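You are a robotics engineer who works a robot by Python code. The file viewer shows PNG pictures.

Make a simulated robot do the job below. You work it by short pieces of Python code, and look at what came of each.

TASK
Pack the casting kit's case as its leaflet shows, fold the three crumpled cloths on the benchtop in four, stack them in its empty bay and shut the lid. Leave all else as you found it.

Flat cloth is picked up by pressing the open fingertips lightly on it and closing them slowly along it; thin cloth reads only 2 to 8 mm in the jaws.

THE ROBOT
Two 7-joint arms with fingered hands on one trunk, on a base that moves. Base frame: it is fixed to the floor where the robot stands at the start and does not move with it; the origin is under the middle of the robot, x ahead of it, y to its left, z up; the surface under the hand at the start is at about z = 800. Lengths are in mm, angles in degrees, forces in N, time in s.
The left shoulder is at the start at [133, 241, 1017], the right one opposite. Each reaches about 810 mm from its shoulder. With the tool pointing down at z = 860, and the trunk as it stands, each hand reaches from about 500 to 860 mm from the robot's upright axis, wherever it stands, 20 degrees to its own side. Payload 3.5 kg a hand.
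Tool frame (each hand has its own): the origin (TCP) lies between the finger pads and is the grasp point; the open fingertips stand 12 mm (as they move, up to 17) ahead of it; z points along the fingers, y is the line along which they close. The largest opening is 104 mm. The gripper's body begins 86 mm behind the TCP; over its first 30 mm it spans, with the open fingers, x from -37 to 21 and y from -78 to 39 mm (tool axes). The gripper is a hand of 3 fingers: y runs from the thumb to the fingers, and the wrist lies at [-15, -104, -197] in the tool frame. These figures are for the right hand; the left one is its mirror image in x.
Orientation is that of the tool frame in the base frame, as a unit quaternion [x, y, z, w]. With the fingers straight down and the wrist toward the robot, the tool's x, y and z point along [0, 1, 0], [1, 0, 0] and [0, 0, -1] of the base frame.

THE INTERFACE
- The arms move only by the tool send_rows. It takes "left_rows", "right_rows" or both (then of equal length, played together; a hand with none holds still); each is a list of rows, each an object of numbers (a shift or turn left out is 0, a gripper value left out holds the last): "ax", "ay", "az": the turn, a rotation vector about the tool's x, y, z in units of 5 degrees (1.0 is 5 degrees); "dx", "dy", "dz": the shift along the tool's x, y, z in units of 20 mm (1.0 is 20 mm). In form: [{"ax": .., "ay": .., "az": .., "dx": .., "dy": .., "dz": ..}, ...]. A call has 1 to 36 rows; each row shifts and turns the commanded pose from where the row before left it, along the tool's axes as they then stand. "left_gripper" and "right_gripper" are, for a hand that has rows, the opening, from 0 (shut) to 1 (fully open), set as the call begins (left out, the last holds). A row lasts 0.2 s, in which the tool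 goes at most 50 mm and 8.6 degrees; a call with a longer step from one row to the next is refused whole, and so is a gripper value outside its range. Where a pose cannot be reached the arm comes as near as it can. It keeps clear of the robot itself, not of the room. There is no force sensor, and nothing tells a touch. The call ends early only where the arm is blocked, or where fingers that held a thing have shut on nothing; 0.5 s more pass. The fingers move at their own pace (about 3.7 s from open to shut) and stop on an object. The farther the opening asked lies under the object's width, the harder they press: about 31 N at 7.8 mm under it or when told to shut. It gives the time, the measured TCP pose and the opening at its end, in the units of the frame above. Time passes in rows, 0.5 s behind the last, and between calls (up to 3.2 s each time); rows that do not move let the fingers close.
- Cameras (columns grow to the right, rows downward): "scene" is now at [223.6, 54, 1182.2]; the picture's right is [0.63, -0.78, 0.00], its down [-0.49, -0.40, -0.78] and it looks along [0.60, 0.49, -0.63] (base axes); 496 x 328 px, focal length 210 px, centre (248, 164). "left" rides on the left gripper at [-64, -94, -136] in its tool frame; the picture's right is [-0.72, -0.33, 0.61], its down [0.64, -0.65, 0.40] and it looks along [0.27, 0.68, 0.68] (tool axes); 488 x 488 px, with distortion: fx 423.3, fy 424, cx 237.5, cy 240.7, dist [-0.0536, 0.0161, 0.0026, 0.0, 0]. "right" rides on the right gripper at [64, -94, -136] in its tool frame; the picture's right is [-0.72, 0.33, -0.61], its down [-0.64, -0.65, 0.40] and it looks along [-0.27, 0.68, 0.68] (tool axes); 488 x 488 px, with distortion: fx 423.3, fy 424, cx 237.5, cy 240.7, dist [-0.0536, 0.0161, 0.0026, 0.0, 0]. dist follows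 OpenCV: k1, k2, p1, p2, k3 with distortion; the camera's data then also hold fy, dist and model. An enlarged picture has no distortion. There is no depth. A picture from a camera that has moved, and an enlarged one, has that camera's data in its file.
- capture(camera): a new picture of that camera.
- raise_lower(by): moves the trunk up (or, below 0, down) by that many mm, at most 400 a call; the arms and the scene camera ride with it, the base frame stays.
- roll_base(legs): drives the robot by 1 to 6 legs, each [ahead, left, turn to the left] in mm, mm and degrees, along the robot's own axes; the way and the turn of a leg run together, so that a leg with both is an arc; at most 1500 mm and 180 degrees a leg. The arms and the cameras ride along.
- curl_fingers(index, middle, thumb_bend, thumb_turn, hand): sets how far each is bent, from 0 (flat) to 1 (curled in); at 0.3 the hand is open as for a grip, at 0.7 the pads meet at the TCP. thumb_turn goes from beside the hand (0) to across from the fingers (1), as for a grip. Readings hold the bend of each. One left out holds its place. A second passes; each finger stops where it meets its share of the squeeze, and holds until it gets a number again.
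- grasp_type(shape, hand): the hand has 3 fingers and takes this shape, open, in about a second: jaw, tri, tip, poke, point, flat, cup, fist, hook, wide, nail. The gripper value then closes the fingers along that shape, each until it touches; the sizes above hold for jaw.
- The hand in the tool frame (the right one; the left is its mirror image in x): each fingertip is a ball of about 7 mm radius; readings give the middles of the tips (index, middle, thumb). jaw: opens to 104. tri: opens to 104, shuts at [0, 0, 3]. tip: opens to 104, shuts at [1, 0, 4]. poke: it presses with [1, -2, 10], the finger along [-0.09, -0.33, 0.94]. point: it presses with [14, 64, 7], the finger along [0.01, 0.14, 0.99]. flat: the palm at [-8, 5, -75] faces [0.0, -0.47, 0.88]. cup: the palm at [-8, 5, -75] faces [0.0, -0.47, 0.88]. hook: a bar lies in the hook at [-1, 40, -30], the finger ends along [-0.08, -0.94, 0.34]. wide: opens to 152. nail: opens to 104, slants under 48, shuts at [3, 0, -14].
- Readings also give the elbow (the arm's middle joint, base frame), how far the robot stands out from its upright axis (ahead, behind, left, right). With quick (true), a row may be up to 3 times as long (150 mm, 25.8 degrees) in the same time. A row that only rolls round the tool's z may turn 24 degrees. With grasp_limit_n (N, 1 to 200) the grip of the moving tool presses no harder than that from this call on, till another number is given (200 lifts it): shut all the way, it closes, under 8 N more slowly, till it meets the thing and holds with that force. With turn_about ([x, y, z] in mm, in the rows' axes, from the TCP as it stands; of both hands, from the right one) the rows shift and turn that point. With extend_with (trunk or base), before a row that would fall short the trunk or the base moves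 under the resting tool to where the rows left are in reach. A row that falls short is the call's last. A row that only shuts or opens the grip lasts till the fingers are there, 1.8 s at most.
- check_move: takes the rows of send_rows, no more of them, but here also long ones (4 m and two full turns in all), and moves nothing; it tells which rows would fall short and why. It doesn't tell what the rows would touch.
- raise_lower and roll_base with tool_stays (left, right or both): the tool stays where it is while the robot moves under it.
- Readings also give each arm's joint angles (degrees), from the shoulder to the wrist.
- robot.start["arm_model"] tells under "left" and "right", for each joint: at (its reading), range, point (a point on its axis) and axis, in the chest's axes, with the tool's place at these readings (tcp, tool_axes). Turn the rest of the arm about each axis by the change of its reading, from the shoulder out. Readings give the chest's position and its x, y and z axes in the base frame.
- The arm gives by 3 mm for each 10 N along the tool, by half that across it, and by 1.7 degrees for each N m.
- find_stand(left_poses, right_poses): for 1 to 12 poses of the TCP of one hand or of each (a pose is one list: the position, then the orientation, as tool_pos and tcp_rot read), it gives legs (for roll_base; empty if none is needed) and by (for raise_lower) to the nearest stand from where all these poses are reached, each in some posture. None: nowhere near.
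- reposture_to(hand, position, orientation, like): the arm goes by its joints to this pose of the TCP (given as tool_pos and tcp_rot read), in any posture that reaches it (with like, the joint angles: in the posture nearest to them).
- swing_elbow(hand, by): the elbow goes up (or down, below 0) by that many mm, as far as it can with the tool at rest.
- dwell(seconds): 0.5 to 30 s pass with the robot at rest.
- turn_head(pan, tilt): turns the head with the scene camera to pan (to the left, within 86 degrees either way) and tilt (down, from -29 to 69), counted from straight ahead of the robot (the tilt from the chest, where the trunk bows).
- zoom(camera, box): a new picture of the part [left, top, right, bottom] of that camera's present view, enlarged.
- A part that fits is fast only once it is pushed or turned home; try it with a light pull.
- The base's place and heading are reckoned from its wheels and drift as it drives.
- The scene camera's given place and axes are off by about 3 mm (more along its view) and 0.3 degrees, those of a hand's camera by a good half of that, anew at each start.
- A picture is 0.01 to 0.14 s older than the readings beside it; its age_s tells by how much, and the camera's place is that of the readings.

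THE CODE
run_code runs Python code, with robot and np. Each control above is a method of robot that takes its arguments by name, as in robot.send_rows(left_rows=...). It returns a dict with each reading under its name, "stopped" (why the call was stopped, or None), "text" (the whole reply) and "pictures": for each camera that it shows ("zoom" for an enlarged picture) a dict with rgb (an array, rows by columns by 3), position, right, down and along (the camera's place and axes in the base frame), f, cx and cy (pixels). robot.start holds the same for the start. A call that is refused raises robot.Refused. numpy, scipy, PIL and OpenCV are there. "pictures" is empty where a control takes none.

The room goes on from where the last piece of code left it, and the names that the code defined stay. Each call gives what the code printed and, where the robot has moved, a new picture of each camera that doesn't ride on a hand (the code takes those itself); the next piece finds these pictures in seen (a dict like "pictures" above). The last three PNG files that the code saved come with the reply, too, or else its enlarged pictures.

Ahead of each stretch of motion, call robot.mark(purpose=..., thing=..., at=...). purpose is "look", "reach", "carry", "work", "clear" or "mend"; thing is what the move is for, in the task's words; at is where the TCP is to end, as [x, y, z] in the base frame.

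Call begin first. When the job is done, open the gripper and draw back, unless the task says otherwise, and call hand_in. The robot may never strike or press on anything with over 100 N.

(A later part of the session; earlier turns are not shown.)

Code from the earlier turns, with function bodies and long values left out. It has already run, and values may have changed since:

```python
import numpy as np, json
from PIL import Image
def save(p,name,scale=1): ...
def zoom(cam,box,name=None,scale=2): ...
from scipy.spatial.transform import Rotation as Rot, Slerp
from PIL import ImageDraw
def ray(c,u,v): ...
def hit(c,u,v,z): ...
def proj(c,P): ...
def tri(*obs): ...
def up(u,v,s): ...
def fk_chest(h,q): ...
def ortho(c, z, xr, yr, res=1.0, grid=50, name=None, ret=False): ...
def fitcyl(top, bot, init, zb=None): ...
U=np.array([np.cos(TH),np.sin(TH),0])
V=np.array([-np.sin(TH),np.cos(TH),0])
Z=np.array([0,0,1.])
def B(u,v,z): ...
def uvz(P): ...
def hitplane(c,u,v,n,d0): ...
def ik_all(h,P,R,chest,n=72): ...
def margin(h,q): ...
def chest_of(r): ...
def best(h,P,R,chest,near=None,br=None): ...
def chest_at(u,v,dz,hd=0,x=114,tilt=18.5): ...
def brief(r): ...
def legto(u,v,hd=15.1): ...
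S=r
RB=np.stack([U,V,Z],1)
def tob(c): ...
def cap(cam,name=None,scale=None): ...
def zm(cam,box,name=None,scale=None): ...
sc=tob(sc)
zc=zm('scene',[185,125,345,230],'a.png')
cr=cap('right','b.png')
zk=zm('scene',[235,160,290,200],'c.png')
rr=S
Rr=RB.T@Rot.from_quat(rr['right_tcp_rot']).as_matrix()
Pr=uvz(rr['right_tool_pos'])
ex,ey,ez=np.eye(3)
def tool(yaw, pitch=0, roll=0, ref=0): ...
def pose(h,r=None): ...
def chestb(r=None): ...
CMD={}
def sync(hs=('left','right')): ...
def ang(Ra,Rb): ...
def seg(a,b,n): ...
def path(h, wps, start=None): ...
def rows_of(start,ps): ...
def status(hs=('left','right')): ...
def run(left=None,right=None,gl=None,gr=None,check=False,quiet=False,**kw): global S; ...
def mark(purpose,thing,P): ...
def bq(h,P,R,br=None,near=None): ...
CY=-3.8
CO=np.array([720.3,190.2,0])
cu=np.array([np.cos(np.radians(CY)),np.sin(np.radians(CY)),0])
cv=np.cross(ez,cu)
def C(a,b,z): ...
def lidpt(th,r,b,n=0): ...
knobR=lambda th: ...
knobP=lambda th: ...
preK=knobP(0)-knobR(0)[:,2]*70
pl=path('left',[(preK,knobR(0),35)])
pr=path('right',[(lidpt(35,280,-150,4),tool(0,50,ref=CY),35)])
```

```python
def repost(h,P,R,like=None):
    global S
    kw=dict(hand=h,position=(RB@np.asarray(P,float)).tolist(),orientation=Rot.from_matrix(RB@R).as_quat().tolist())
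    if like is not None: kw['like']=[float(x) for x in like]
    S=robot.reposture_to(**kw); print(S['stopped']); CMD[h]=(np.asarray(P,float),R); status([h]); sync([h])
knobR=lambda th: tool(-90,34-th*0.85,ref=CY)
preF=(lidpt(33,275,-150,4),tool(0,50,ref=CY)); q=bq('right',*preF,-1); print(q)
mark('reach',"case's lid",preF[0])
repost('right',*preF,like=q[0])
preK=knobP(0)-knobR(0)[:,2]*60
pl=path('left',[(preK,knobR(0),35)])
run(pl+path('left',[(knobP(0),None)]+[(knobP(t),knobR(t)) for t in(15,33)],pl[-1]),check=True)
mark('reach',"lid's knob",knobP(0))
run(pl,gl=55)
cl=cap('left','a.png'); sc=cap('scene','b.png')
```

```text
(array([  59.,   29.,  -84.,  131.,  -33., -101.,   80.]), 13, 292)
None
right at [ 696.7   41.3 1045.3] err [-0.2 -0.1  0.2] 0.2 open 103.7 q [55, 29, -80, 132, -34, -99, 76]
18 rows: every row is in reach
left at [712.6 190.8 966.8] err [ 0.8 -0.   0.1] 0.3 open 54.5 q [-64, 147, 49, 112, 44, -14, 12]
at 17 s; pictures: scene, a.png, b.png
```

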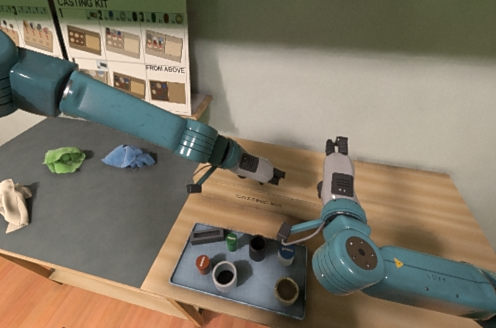

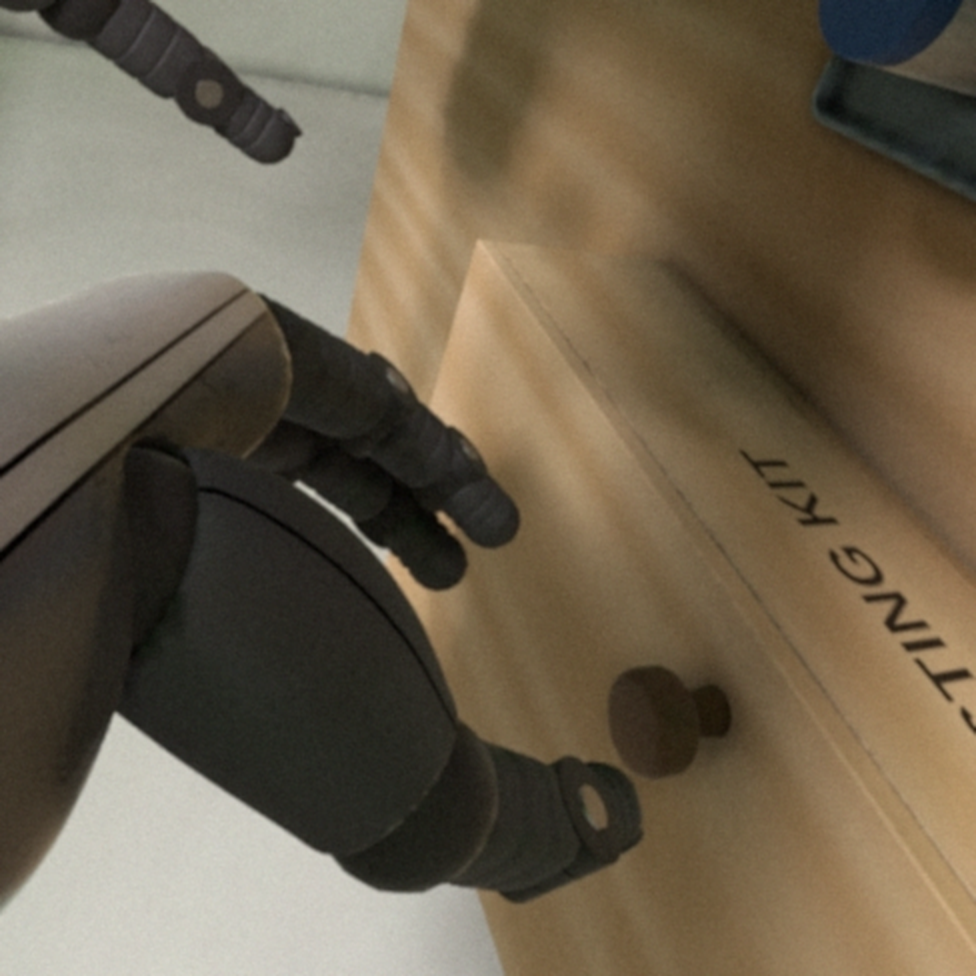

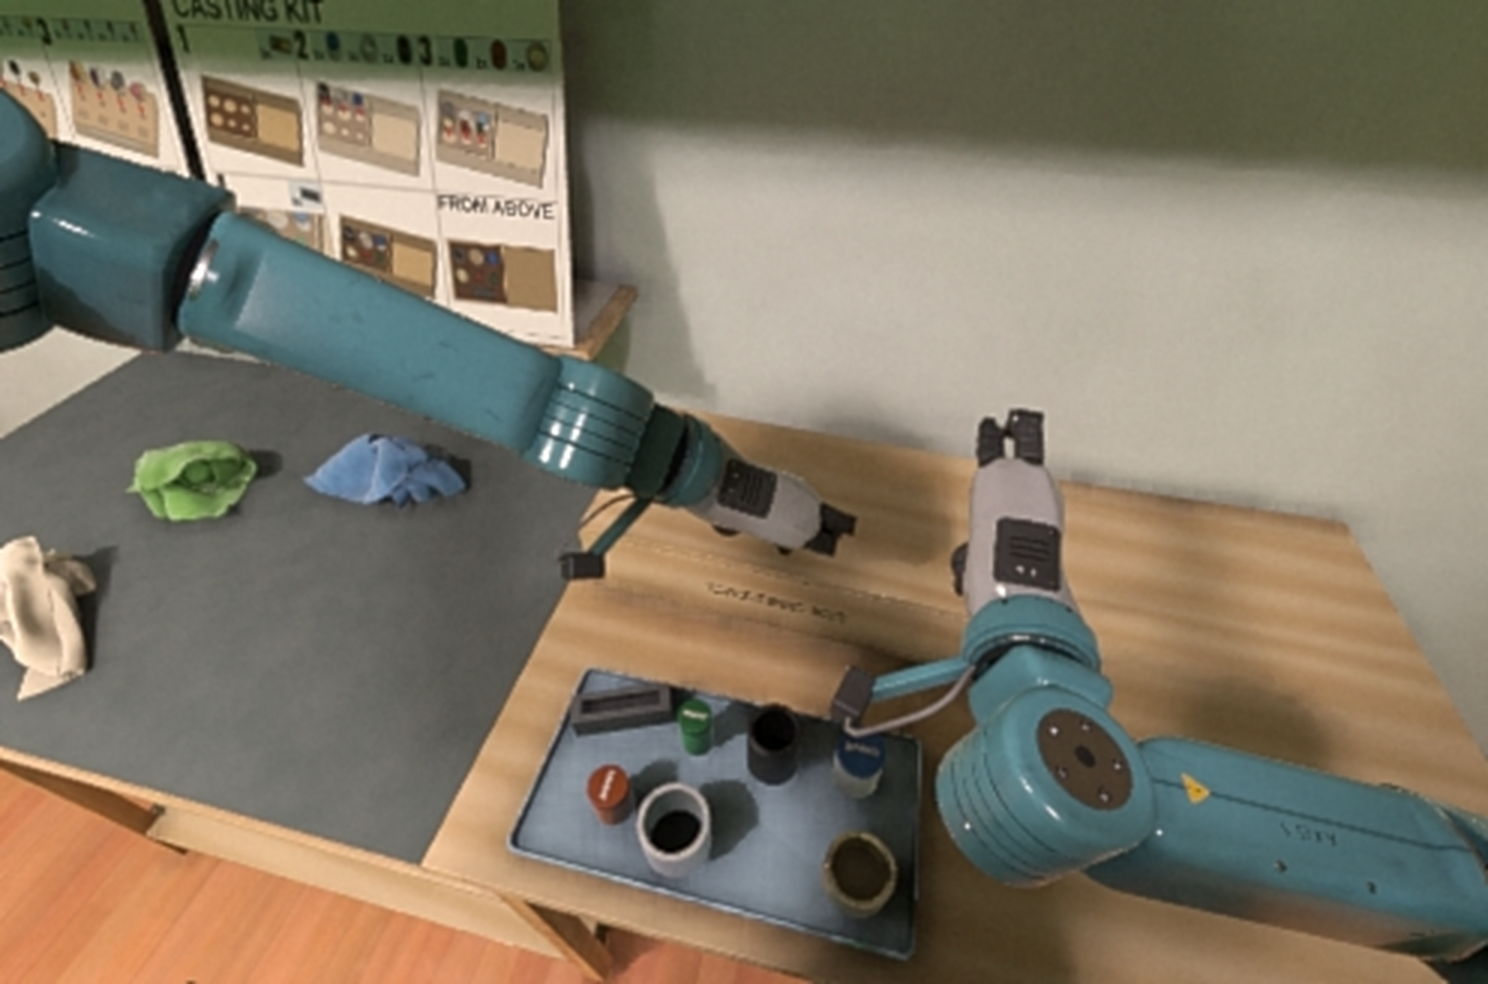

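```python
print(tri((cl,*up(638,722,2)),(zk,*up(729,440,3)),(cr,*up(283,659,2))))
print(tri((cl,*up(638,722,2)),(cr,*up(283,659,2))),tri((cl,*up(638,722,2)),(zk,*up(729,440,3))))
print(tri((cl,*up(715,711,2)),(zk,*up(722,578,3))))
print('FR',tri((cl,*up(481,240,2)),(zc,*up(1406,772,3))))
print('FRb',tri((cl,*up(668,261,2)),(zc,*up(1322,934,3))))
print(S['left_fingertips'],S['left_elbow'])
```

```text
(array([749.7 , 189.72, 918.23]), [1.7, 2.5, 1.6])
(array([747.96, 190.48, 918.32]), [1.0, 1.0]) (array([751.1 , 188.69, 917.58]), [1.9, 1.9])
(array([751.84, 188.65, 891.76]), [1.6, 1.6])
FR (array([707.5 , -22.38, 893.25]), [3.1, 3.1])
FRb (array([708.6 , -23.16, 796.36]), [3.8, 3.8])
[[-5.8, 33.6, 4.2], [10.7, 34.6, 3.9], [-0.3, -35.8, 3.6]] [371.0, 633.0, 1291.0]
at 17 s; pictures: none, as the robot has not moved
```

```python
def lidpt(th,r,b,n=0):
    t=np.radians(th); return C(216-r*np.cos(t)+n*np.sin(t),b,889+r*np.sin(t)+n*np.cos(t))
knobP=lambda th: lidpt(th,190,1.5,25)
print(knobP(0))
run(path('left',[(knobP(0),knobR(0),20)]),gl=45)
run([CMD['left']]*2,gl=0,grasp_limit_n=20)
print(S['left_fingertips'])
mark('work',"case's lid",knobP(33))
run(path('left',[(knobP(t),knobR(t),6) for t in(4,8)]))
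cl=cap('left','a.png'); cr=cap('right','b.png')
```

```text
[746.34 189.97 914.  ]
left at [717.5 191.5 959.3] err [-28.9   1.5  45.3] 0.2 open 45.6 q [-66, 147, 49, 111, 43, -14, 12]
left at [717.4 191.7 959.4] err [-28.9   1.8  45.4] 0.2 open 0.0 q [-66, 147, 49, 111, 43, -14, 12]
[[-8.8, 2.3, 3.3], [10.9, 1.0, 3.4], [-0.6, 0.3, 1.3]]
left at [723.1 191.2 986.1] err [-28.6   1.6  45.9] 0.3 open 0.0 q [-64, 147, 54, 106, 94, -17, -33]
at 22 s; pictures: scene, a.png, b.png
```

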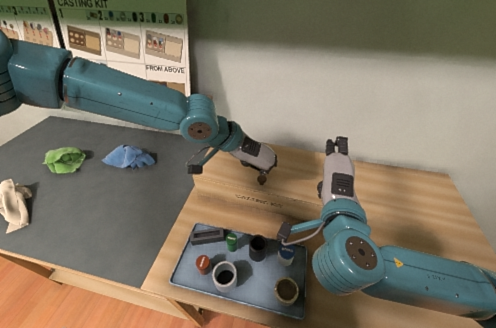

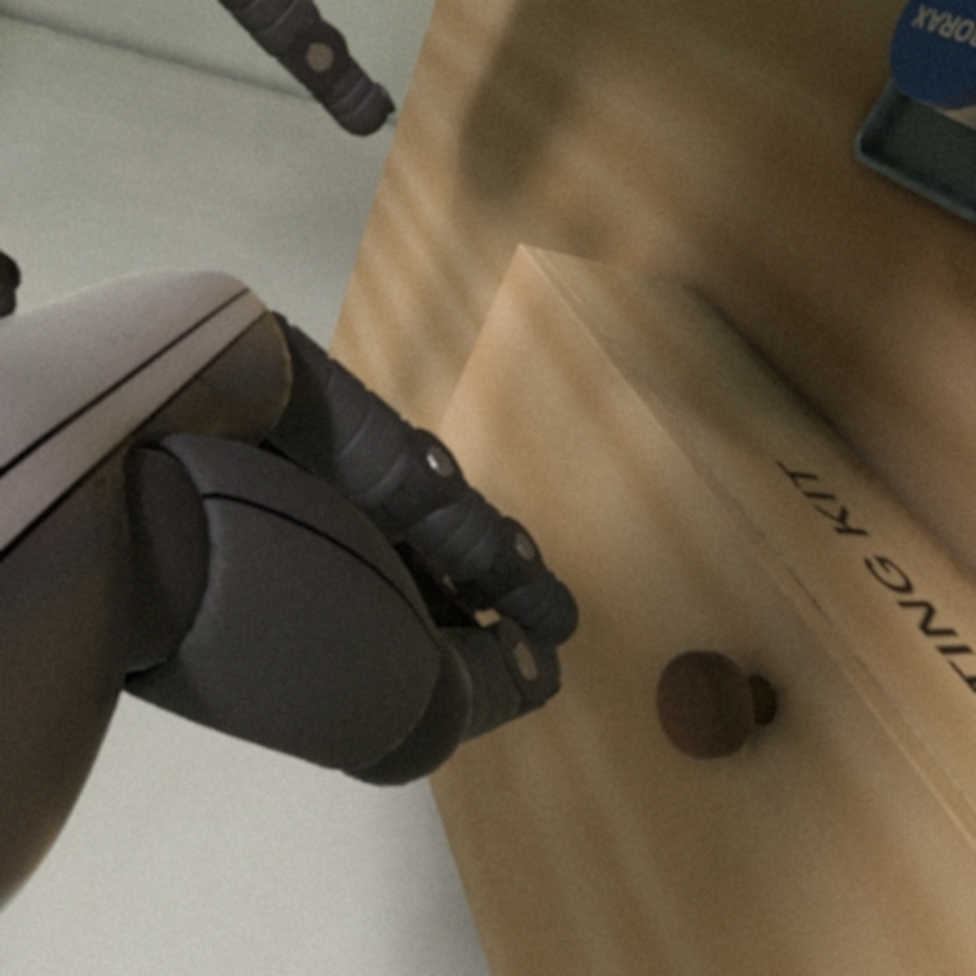

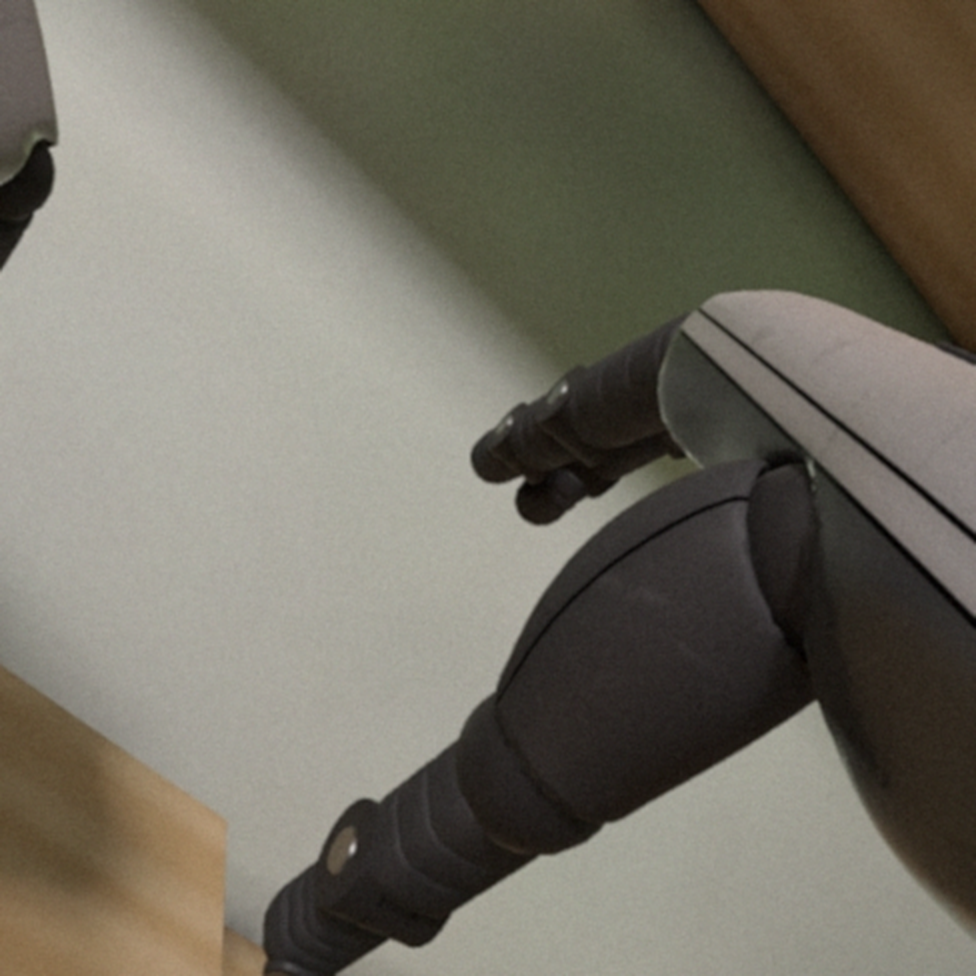

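```python
print(S['text'][:600])
sync()
def fkb(h,q,r=None):
    cp,cR=chestb(r); P,R,pts,axs=fk_chest(h,q); return cp+cR@P,cR@R,cp+pts@cR.T
q0=np.array(S['left_joint angles'])
tgt=(knobP(0)-knobR(0)[:,2]*95,knobR(0))
qs,L=ik_all('left',*tgt,chestb(),n=24); qs=qs[(margin('left',qs)>10)&(qs[:,5]<0)]
for q in qs:
    Ps=np.array([fkb('left',q0+(q-q0)*t)[0] for t in np.linspace(0,1,21)])
    print(q.round(),Ps.min(0).round(),Ps.max(0).round())
```

```text
clock: 21.6
left_tool_pos: [648.3, 373.0, 986.1]
left_tcp_rot: [0.967, 0.097, 0.236, -0.023]
left_opening: 0.0
left_shape: jaw
left_bend: [0.7, 0.71, 0.72, 1.0]
left_fingertips: [[-7.5, 5.1, 4.6], [11.5, 1.8, 3.5], [0.5, -3.4, 0.9]]
left_joint angles: [-64.4, 146.7, 54.2, 105.9, 93.6, -17.4, -32.8]
left_elbow: [370.0, 633.0, 1293.0]
right_tool_pos: [662.0, 221.4, 1045.5]
right_tcp_rot: [0.574, 0.701, 0.326, 0.269]
right_opening: 103.7
right_shape: jaw
right_bend: [0.3, 0.3, 0.3, 0.97]
right_fingertips: [[5.0, 57.9, 3.0], [-10.9, 59.6, 3.5], [0.4, -59.2, 1.8]]
right_joint angles: [54.7, 29.1, -
[  30.   -8.   -7.  118.   31. -105.  -79.] [624. 191. 862.] [ 768.  655. 1041.]
[ 32.   4. -16. 118.  40. -97. -68.] [636. 191. 878.] [ 766.  633. 1037.]
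[ 37.  16. -25. 118.  47. -88. -58.] [648. 191. 895.] [ 765.  615. 1036.]
[ 43.  26. -36. 118.  53. -78. -49.] [661. 191. 912.] [ 764.  601. 1038.]
[ 53.  35. -49. 118.  58. -67. -41.] [673. 191. 928.] [ 765.  593. 1043.]
[ 67.  42. -66. 118.  61. -55. -34.] [682. 191. 943.] [ 767.  592. 1050.]
[ 83.  45. -86. 118.  62. -44. -25.] [689. 191. 955.] [ 769.  595. 1058.]
[ 101.   44. -107.  118.   61.  -32.  -15.] [693. 191. 964.] [ 771.  598. 1065.]
[ 115.   38. -125.  118.   53.  -21.    1.] [693. 190. 970.] [ 773.  599. 1068.]
at 22 s; pictures: none, as the robot has not moved
```

```python
class Short(Exception): pass
_run=run
def run(left=None,right=None,gl=None,gr=None,check=False,tol=4,**kw):
    ok=_run(left,right,gl,gr,check,**kw)
    if check: return
    if not ok: raise Short(S['stopped'])
    for h,p in(('left',left),('right',right)):
        if p and np.linalg.norm(pose(h)[0]-CMD[h][0])>tol:
            print([l for l in S['text'].split('\n') if ':' not in l[:32] or 'short' in l]); raise Short(h+' off its aim')
tgt=(knobP(0)-knobR(0)[:,2]*110,knobR(0))
mark('mend',"lid's knob",tgt[0])
repost('left',*tgt,like=[67,42,-66,118,61,-55,-34])
pl=path('left',[(knobP(0)-knobR(0)[:,2]*35,knobR(0),12),(knobP(0),knobR(0),12)])
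run(pl+path('left',[(knobP(t),knobR(t)) for t in(10,20,33)],pl[-1]),check=True)
```

```text
None
left at [ 685.2  193.9 1005.4] err [ 0.2 -0.1  0.2] 0.1 open 0.0 q [67, 43, -64, 121, 61, -58, -32]
16 rows: every row is in reach
at 26 s; pictures: scene
```

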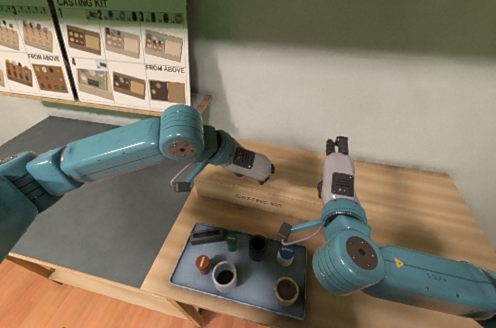

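```python
mark('reach',"lid's knob",knobP(0))
run(path('left',[(knobP(0)-knobR(0)[:,2]*35,knobR(0),10),(knobP(0),knobR(0),12)]),gl=48)
run([CMD['left']]*2,gl=0,grasp_limit_n=20)
print(S['left_fingertips'])
if S['left_opening']>8:
    mark('work',"case's lid",knobP(33))
    run(path('left',[(knobP(t),knobR(t),6) for t in(4,8)]))
cl=cap('left','a.png')
```

```text
left at [746.3 189.9 914. ] err [ 0. -0.  0.] 0.1 open 47.8 q [62, 36, -69, 100, 62, -45, -48]
left at [746.6 189.7 914.2] err [ 0.2 -0.3  0.2] 0.3 open 18.0 q [61, 36, -68, 100, 62, -45, -48]
[[-5.9, 10.6, 2.5], [11.6, 17.1, 4.1], [-0.3, -17.2, 2.4]]
left at [751.1 188.8 940.5] err [-0.5 -0.8  0.3] 0.3 open 16.6 q [67, 34, -67, 96, 72, -52, -49]
at 33 s; pictures: scene, a.png
```

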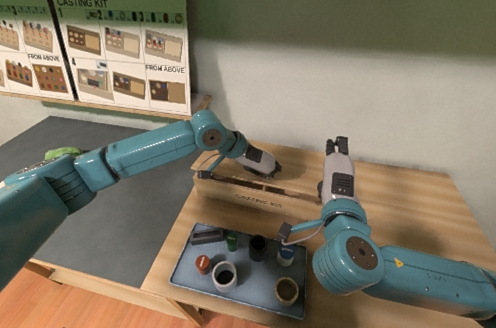

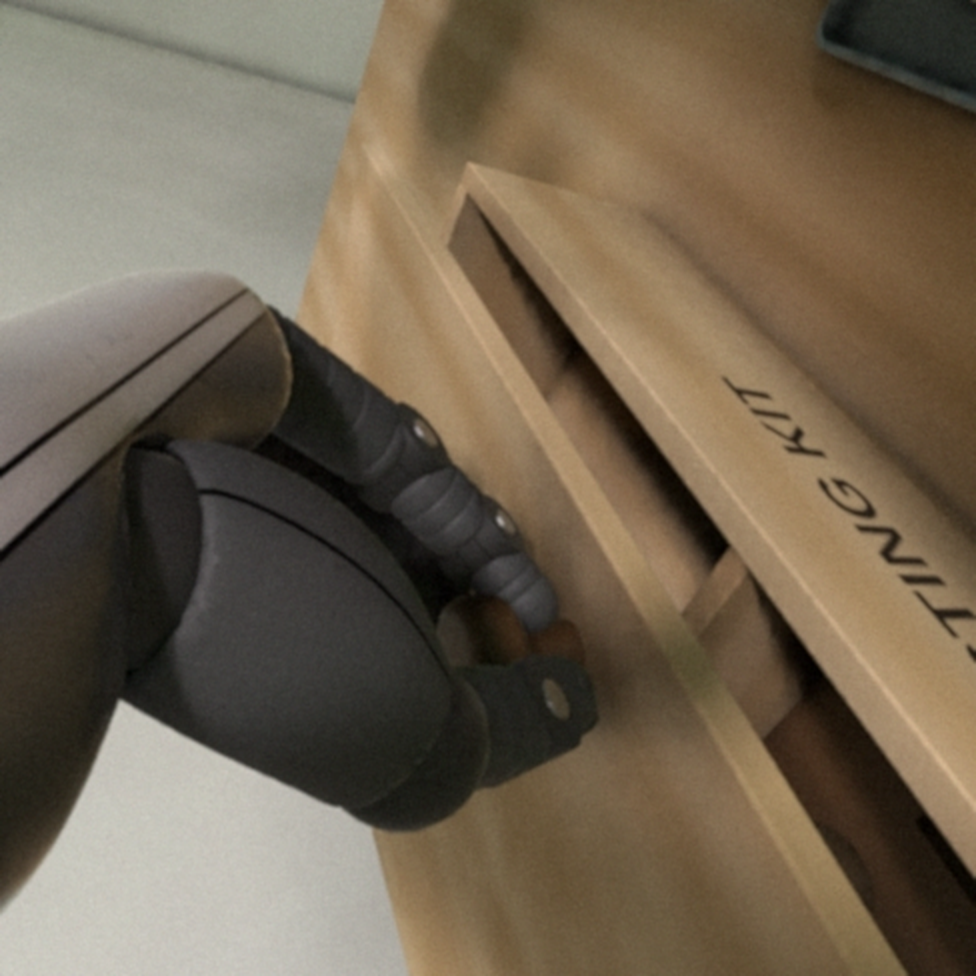

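```python
run(path('left',[(knobP(t),knobR(t),14) for t in(12,16,20,24,28,33)]),gr=34,grasp_limit_n=20)
cr=cap('right','a.png'); zc2=zm('scene',[185,115,345,230],'b.png')
```

```text
left at [ 789.4  186.1 1014.5] err [-1.1 -1.   1.1] 1.0 open 15.6 q [82, 18, -62, 61, 95, -77, -58]
right at [ 696.5   41.1 1045.1] err [-0.3 -0.2 -0.4] 0.2 open 33.8 q [55, 29, -80, 132, -34, -99, 76]
at 35 s; pictures: scene, a.png, b.png
```

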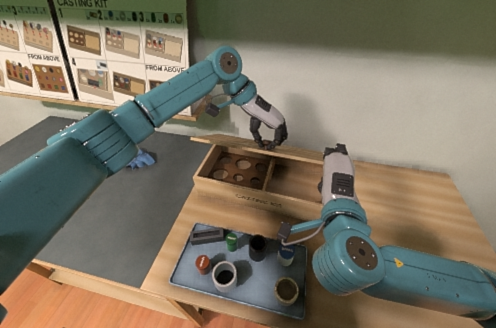

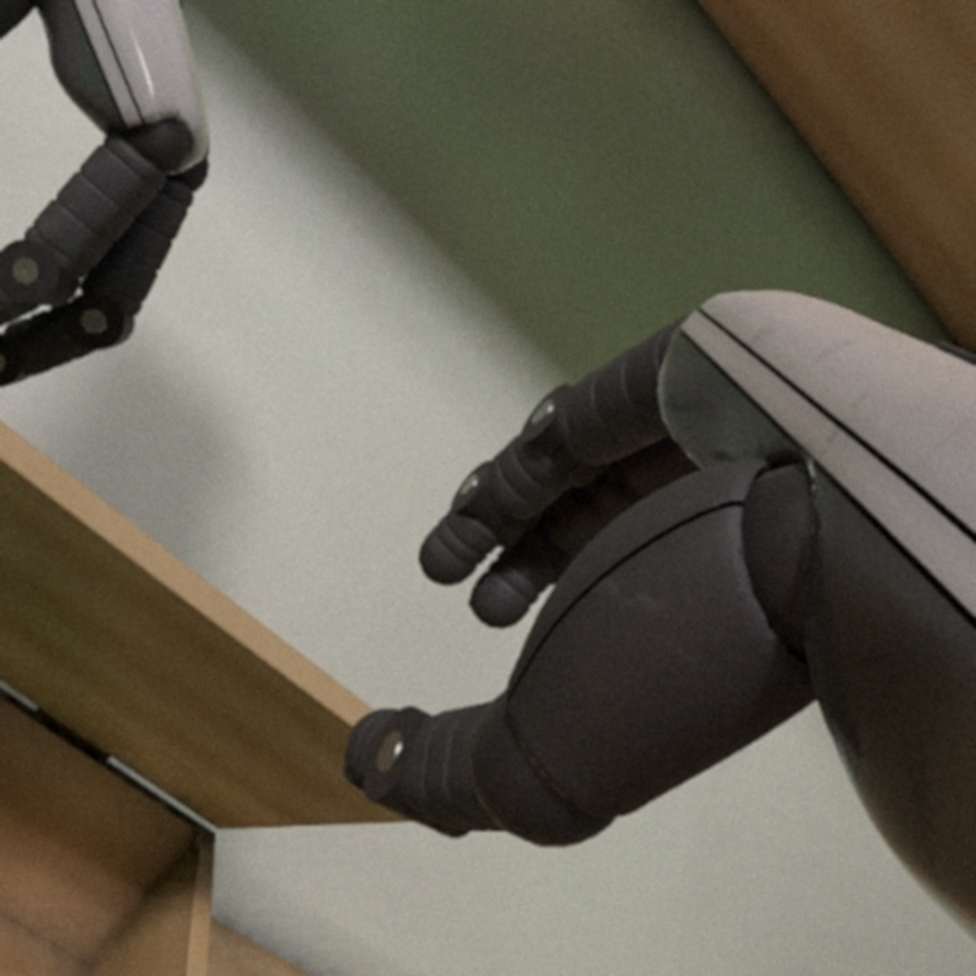

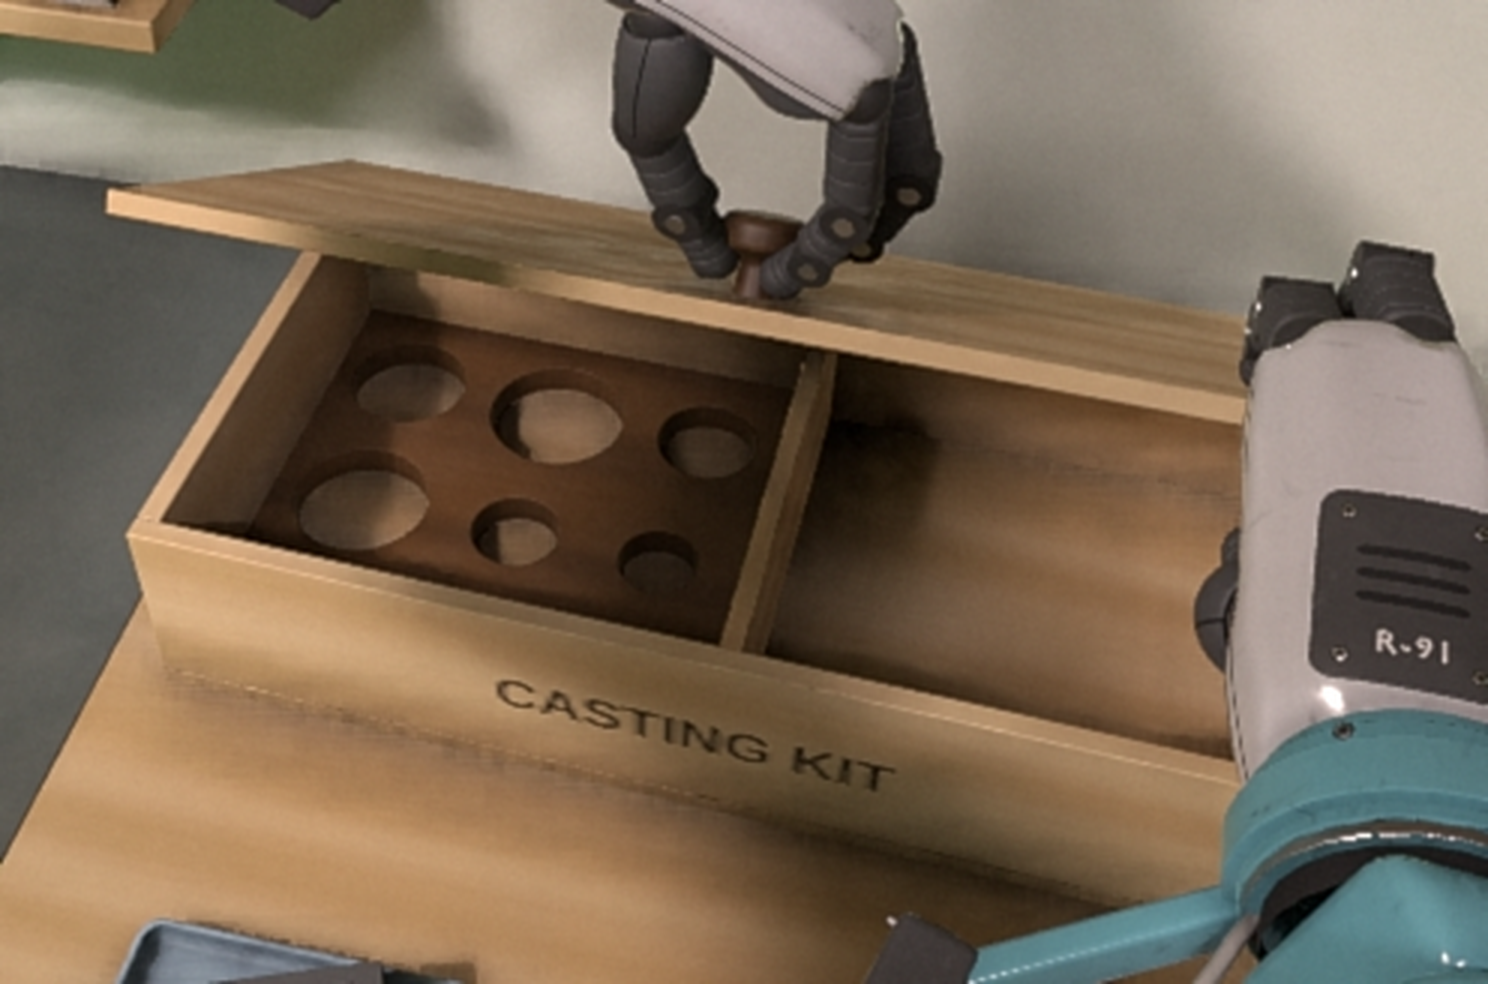

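```python
for th in(31,33,35):
    print(th,[((proj(zc2,lidpt(th,216,212,n))+.5)*3).round() for n in(0,8)],[((proj(cr,lidpt(th,216,b,8))+.5)*2).round() for b in(-60,-150,-200)])
print('hinge R',(proj(cr,lidpt(0,0,-212,0))+.5)*2, hitplane(cr,*up(216,830,2),cv,C(0,-212,0)@cv)-CO)
o=hitplane(cr,*up(216,830,2),cv,C(0,-212,0)@cv); print((o-CO)@cu,o[2])
o=hitplane(zc2,*up(352,160,3),cv,C(0,212,0)@cv); print('lid back top L',(o-CO)@cu,o[2])
o=hitplane(zc2,*up(107,190,3),cv,C(0,212,0)@cv); print('lid front top L',(o-CO)@cu,o[2])
o=hitplane(zc2,*up(128,533,3),cv,C(0,212,0)@cv); print('case front top L',(o-CO)@cu,o[2])
print(tri((cr,*up(0,420,2)),(zc2,*up(900,340,3))))
pf=path('right',[(lidpt(33,198,-150,6),tool(0,50,ref=CY),20)]+[(lidpt(th,198,-150,6),tool(0,p,ref=CY),20) for th,p in((40,46),(50,40),(60,35),(70,30),(80,25),(90,20),(100,17),(105,17))])
run(right=pf,check=True)
```

```text
31 [array([107., 248.]), array([109., 224.])] [array([ 11., 477.]), array([308., 702.]), array([449., 806.])]
33 [array([109., 226.]), array([111., 201.])] [array([ 33., 455.]), array([323., 677.]), array([461., 781.])]
35 [array([111., 203.]), array([113., 179.])] [array([ 55., 435.]), array([336., 654.]), array([471., 758.])]
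hinge R [220.47 833.45] [ 209.15 -226.36  885.8 ]
223.68689328636034 885.7986520257173
lid back top L 224.9469812911303 896.3860790783617
lid front top L 38.79835800472587 1018.1770108333111
case front top L 1.2341020809132053 889.9878412711007
(array([ 758.28,  138.72, 1014.61]), [0.2, 0.2])
19 rows: every row is in reach
at 35 s; pictures: scene
```

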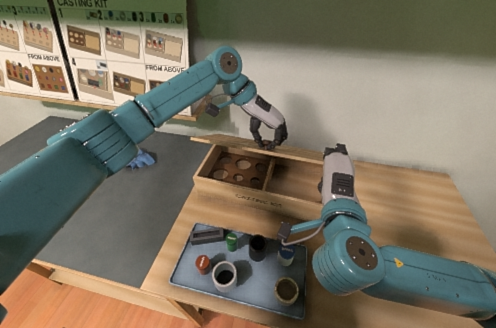

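```python
def lidpt(th,r,b,n=0):
    t=np.radians(th); return C(217-r*np.cos(t)+n*np.sin(t),b,888.5+r*np.sin(t)+n*np.cos(t))
mark('reach',"case's lid",lidpt(34,197,-150,9))
run(right=path('right',[(lidpt(34,235,-150,8),tool(0,50,ref=CY),20),(lidpt(34,197,-150,8),tool(0,50,ref=CY),14)]),gr=26)
cr=cap('right','a.png')
```

```text
right at [ 768.2   36.4 1005.1] err [-0.2 -0.2 -0.2] 0.2 open 24.7 q [55, 29, -79, 115, -33, -84, 84]
at 37 s; pictures: scene, a.png
```

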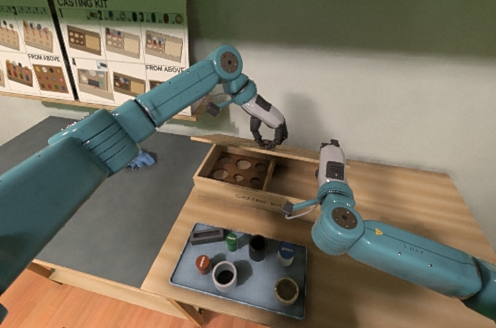

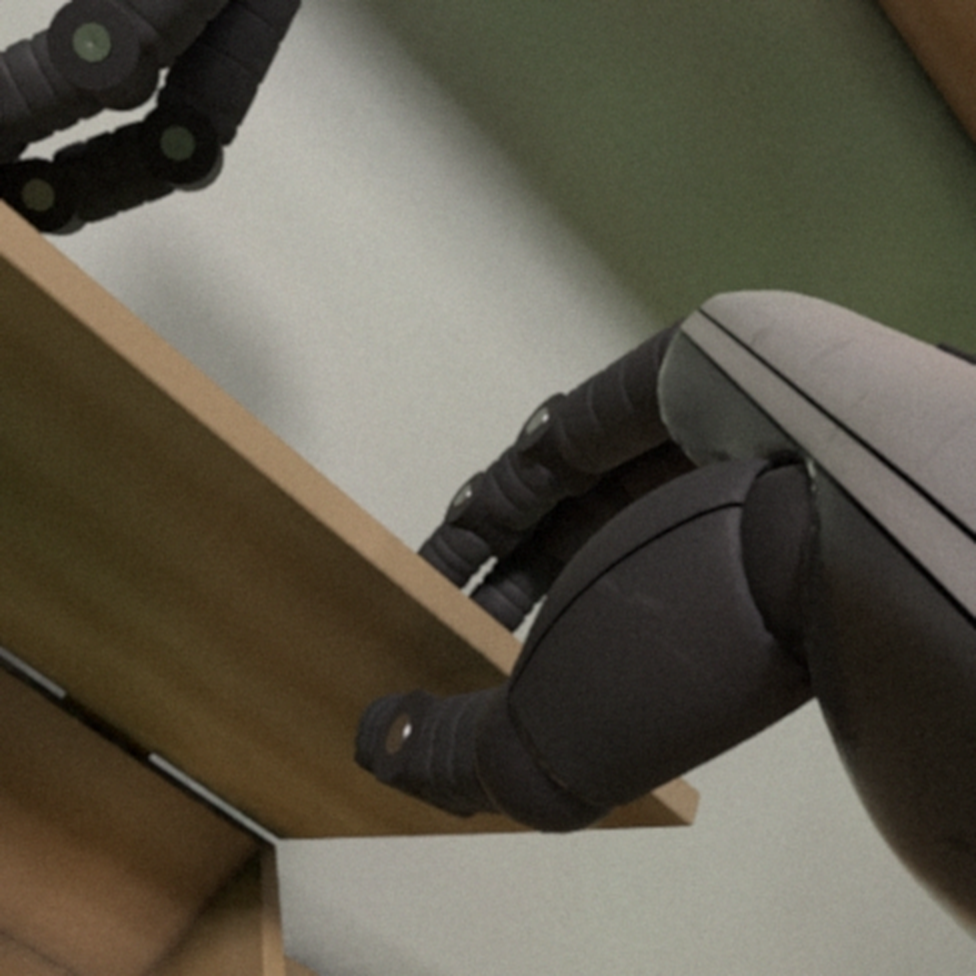

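```python
P,R=CMD['left']
wait=(np.array([560,350,1010.]),tool(-45,0))
mark('clear',"lid's knob",wait[0])
pl=[CMD['left']]*5+path('left',[(P-R[:,2]*40,R,20),((690,230,1060),tool(-80,5),35),(*wait,35)])
run(pl,check=True)
run(pl,gl=60)
mark('work',"case's lid",lidpt(96,199,-150,4))
run(right=path('right',[(lidpt(th,r_,-150,n_),tool(0,p,ref=CY),18) for th,p,r_,n_ in((40,46,197,8),(50,40,197,7),(60,34,197,6),(70,28,197,5),(80,23,197,4),(90,18,197,3),(96,16,197,3))]))
cr=cap('right','a.png'); sc=cap('scene','b.png')
```

```text
17 rows: every row is in reach
left at [ 559.8  350.1 1009.8] err [-0.2  0.1 -0.2] 0.2 open 59.0 q [64, 81, -59, 143, 75, -57, 18]
right at [ 950.    24.6 1083.4] err [-0.4 -0.  -0.7] 0.2 open 24.7 q [86, 8, -59, 53, 27, -66, 45]
at 46 s; pictures: scene, a.png, b.png
```

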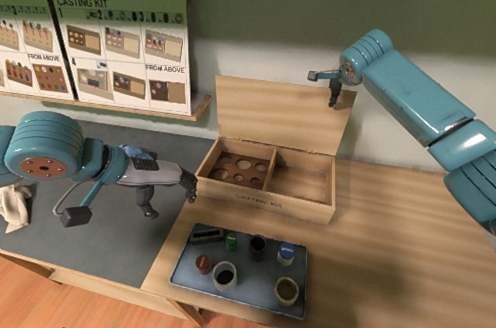

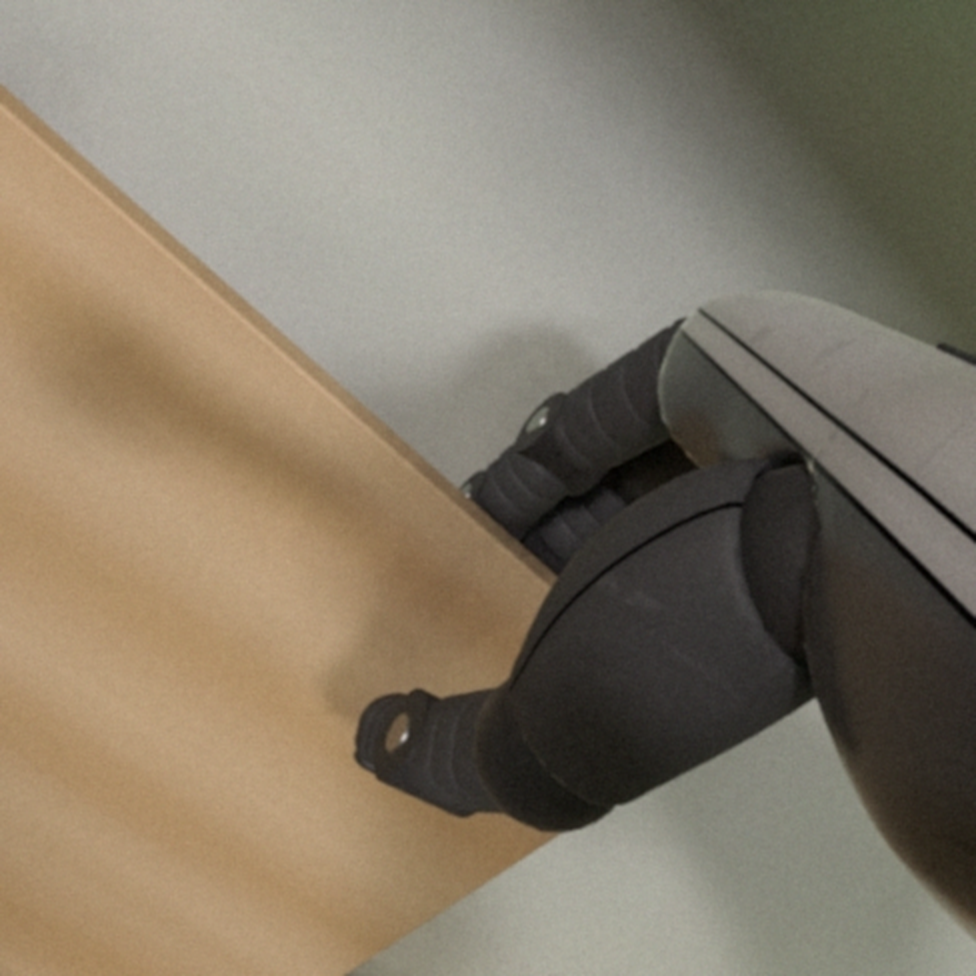

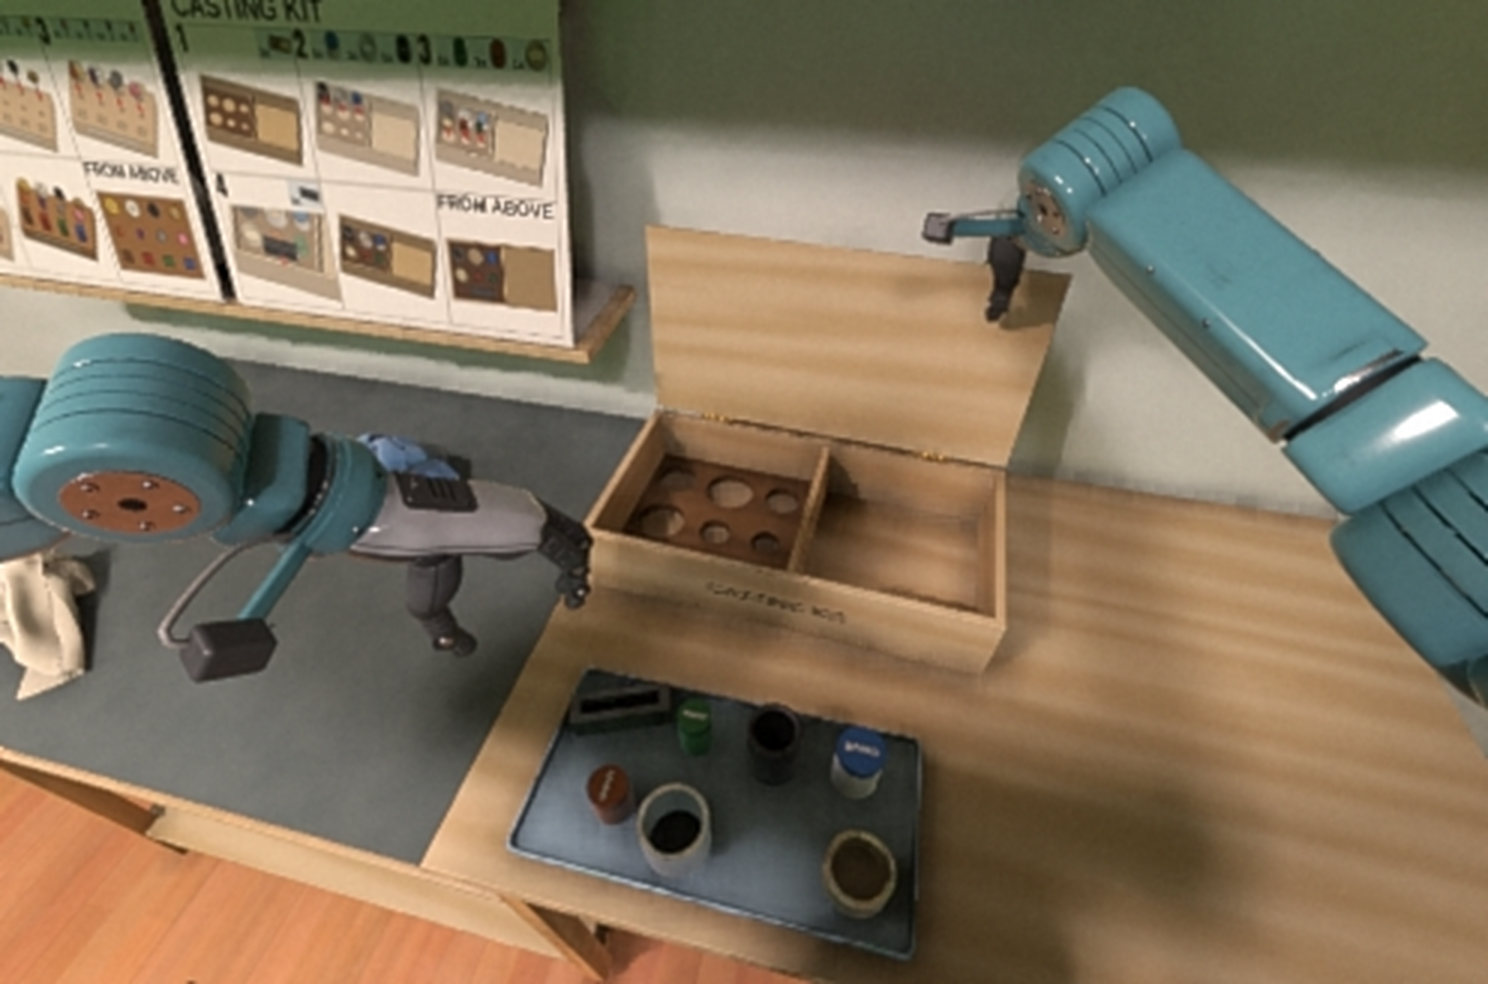

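```python
def lidangle(name=None):
    z=zm('scene',[205,65,365,171],name); 
    return z
def lidmarks(z,name,ths=(95,100,105,110)):
    im=Image.fromarray(z['rgb']).resize((1488,984),Image.LANCZOS); d=ImageDraw.Draw(im)
    for th in ths:
        for b in(212,-212):
            u,v=(proj(z,lidpt(th,217,b,0))+.5)*3; d.ellipse([u-2,v-2,u+2,v+2],fill='red'); d.text((u+(6 if b<0 else -26),v-5),str(th),fill='blue')
    im.save(name)
z0=lidangle(); lidmarks(z0,'a.png')
run(right=path('right',[(lidpt(101,198,-150,3),tool(0,16,ref=CY),7)]))
z1=lidangle(); lidmarks(z1,'b.png'); cr=cap('right','c.png')
```

```text
right at [ 967.6   23.3 1081.8] err [ 0.1 -0.1 -0.5] 0.2 open 24.7 q [88, 4, -58, 42, 28, -61, 41]
at 47 s; pictures: scene, a.png, b.png, c.png
```

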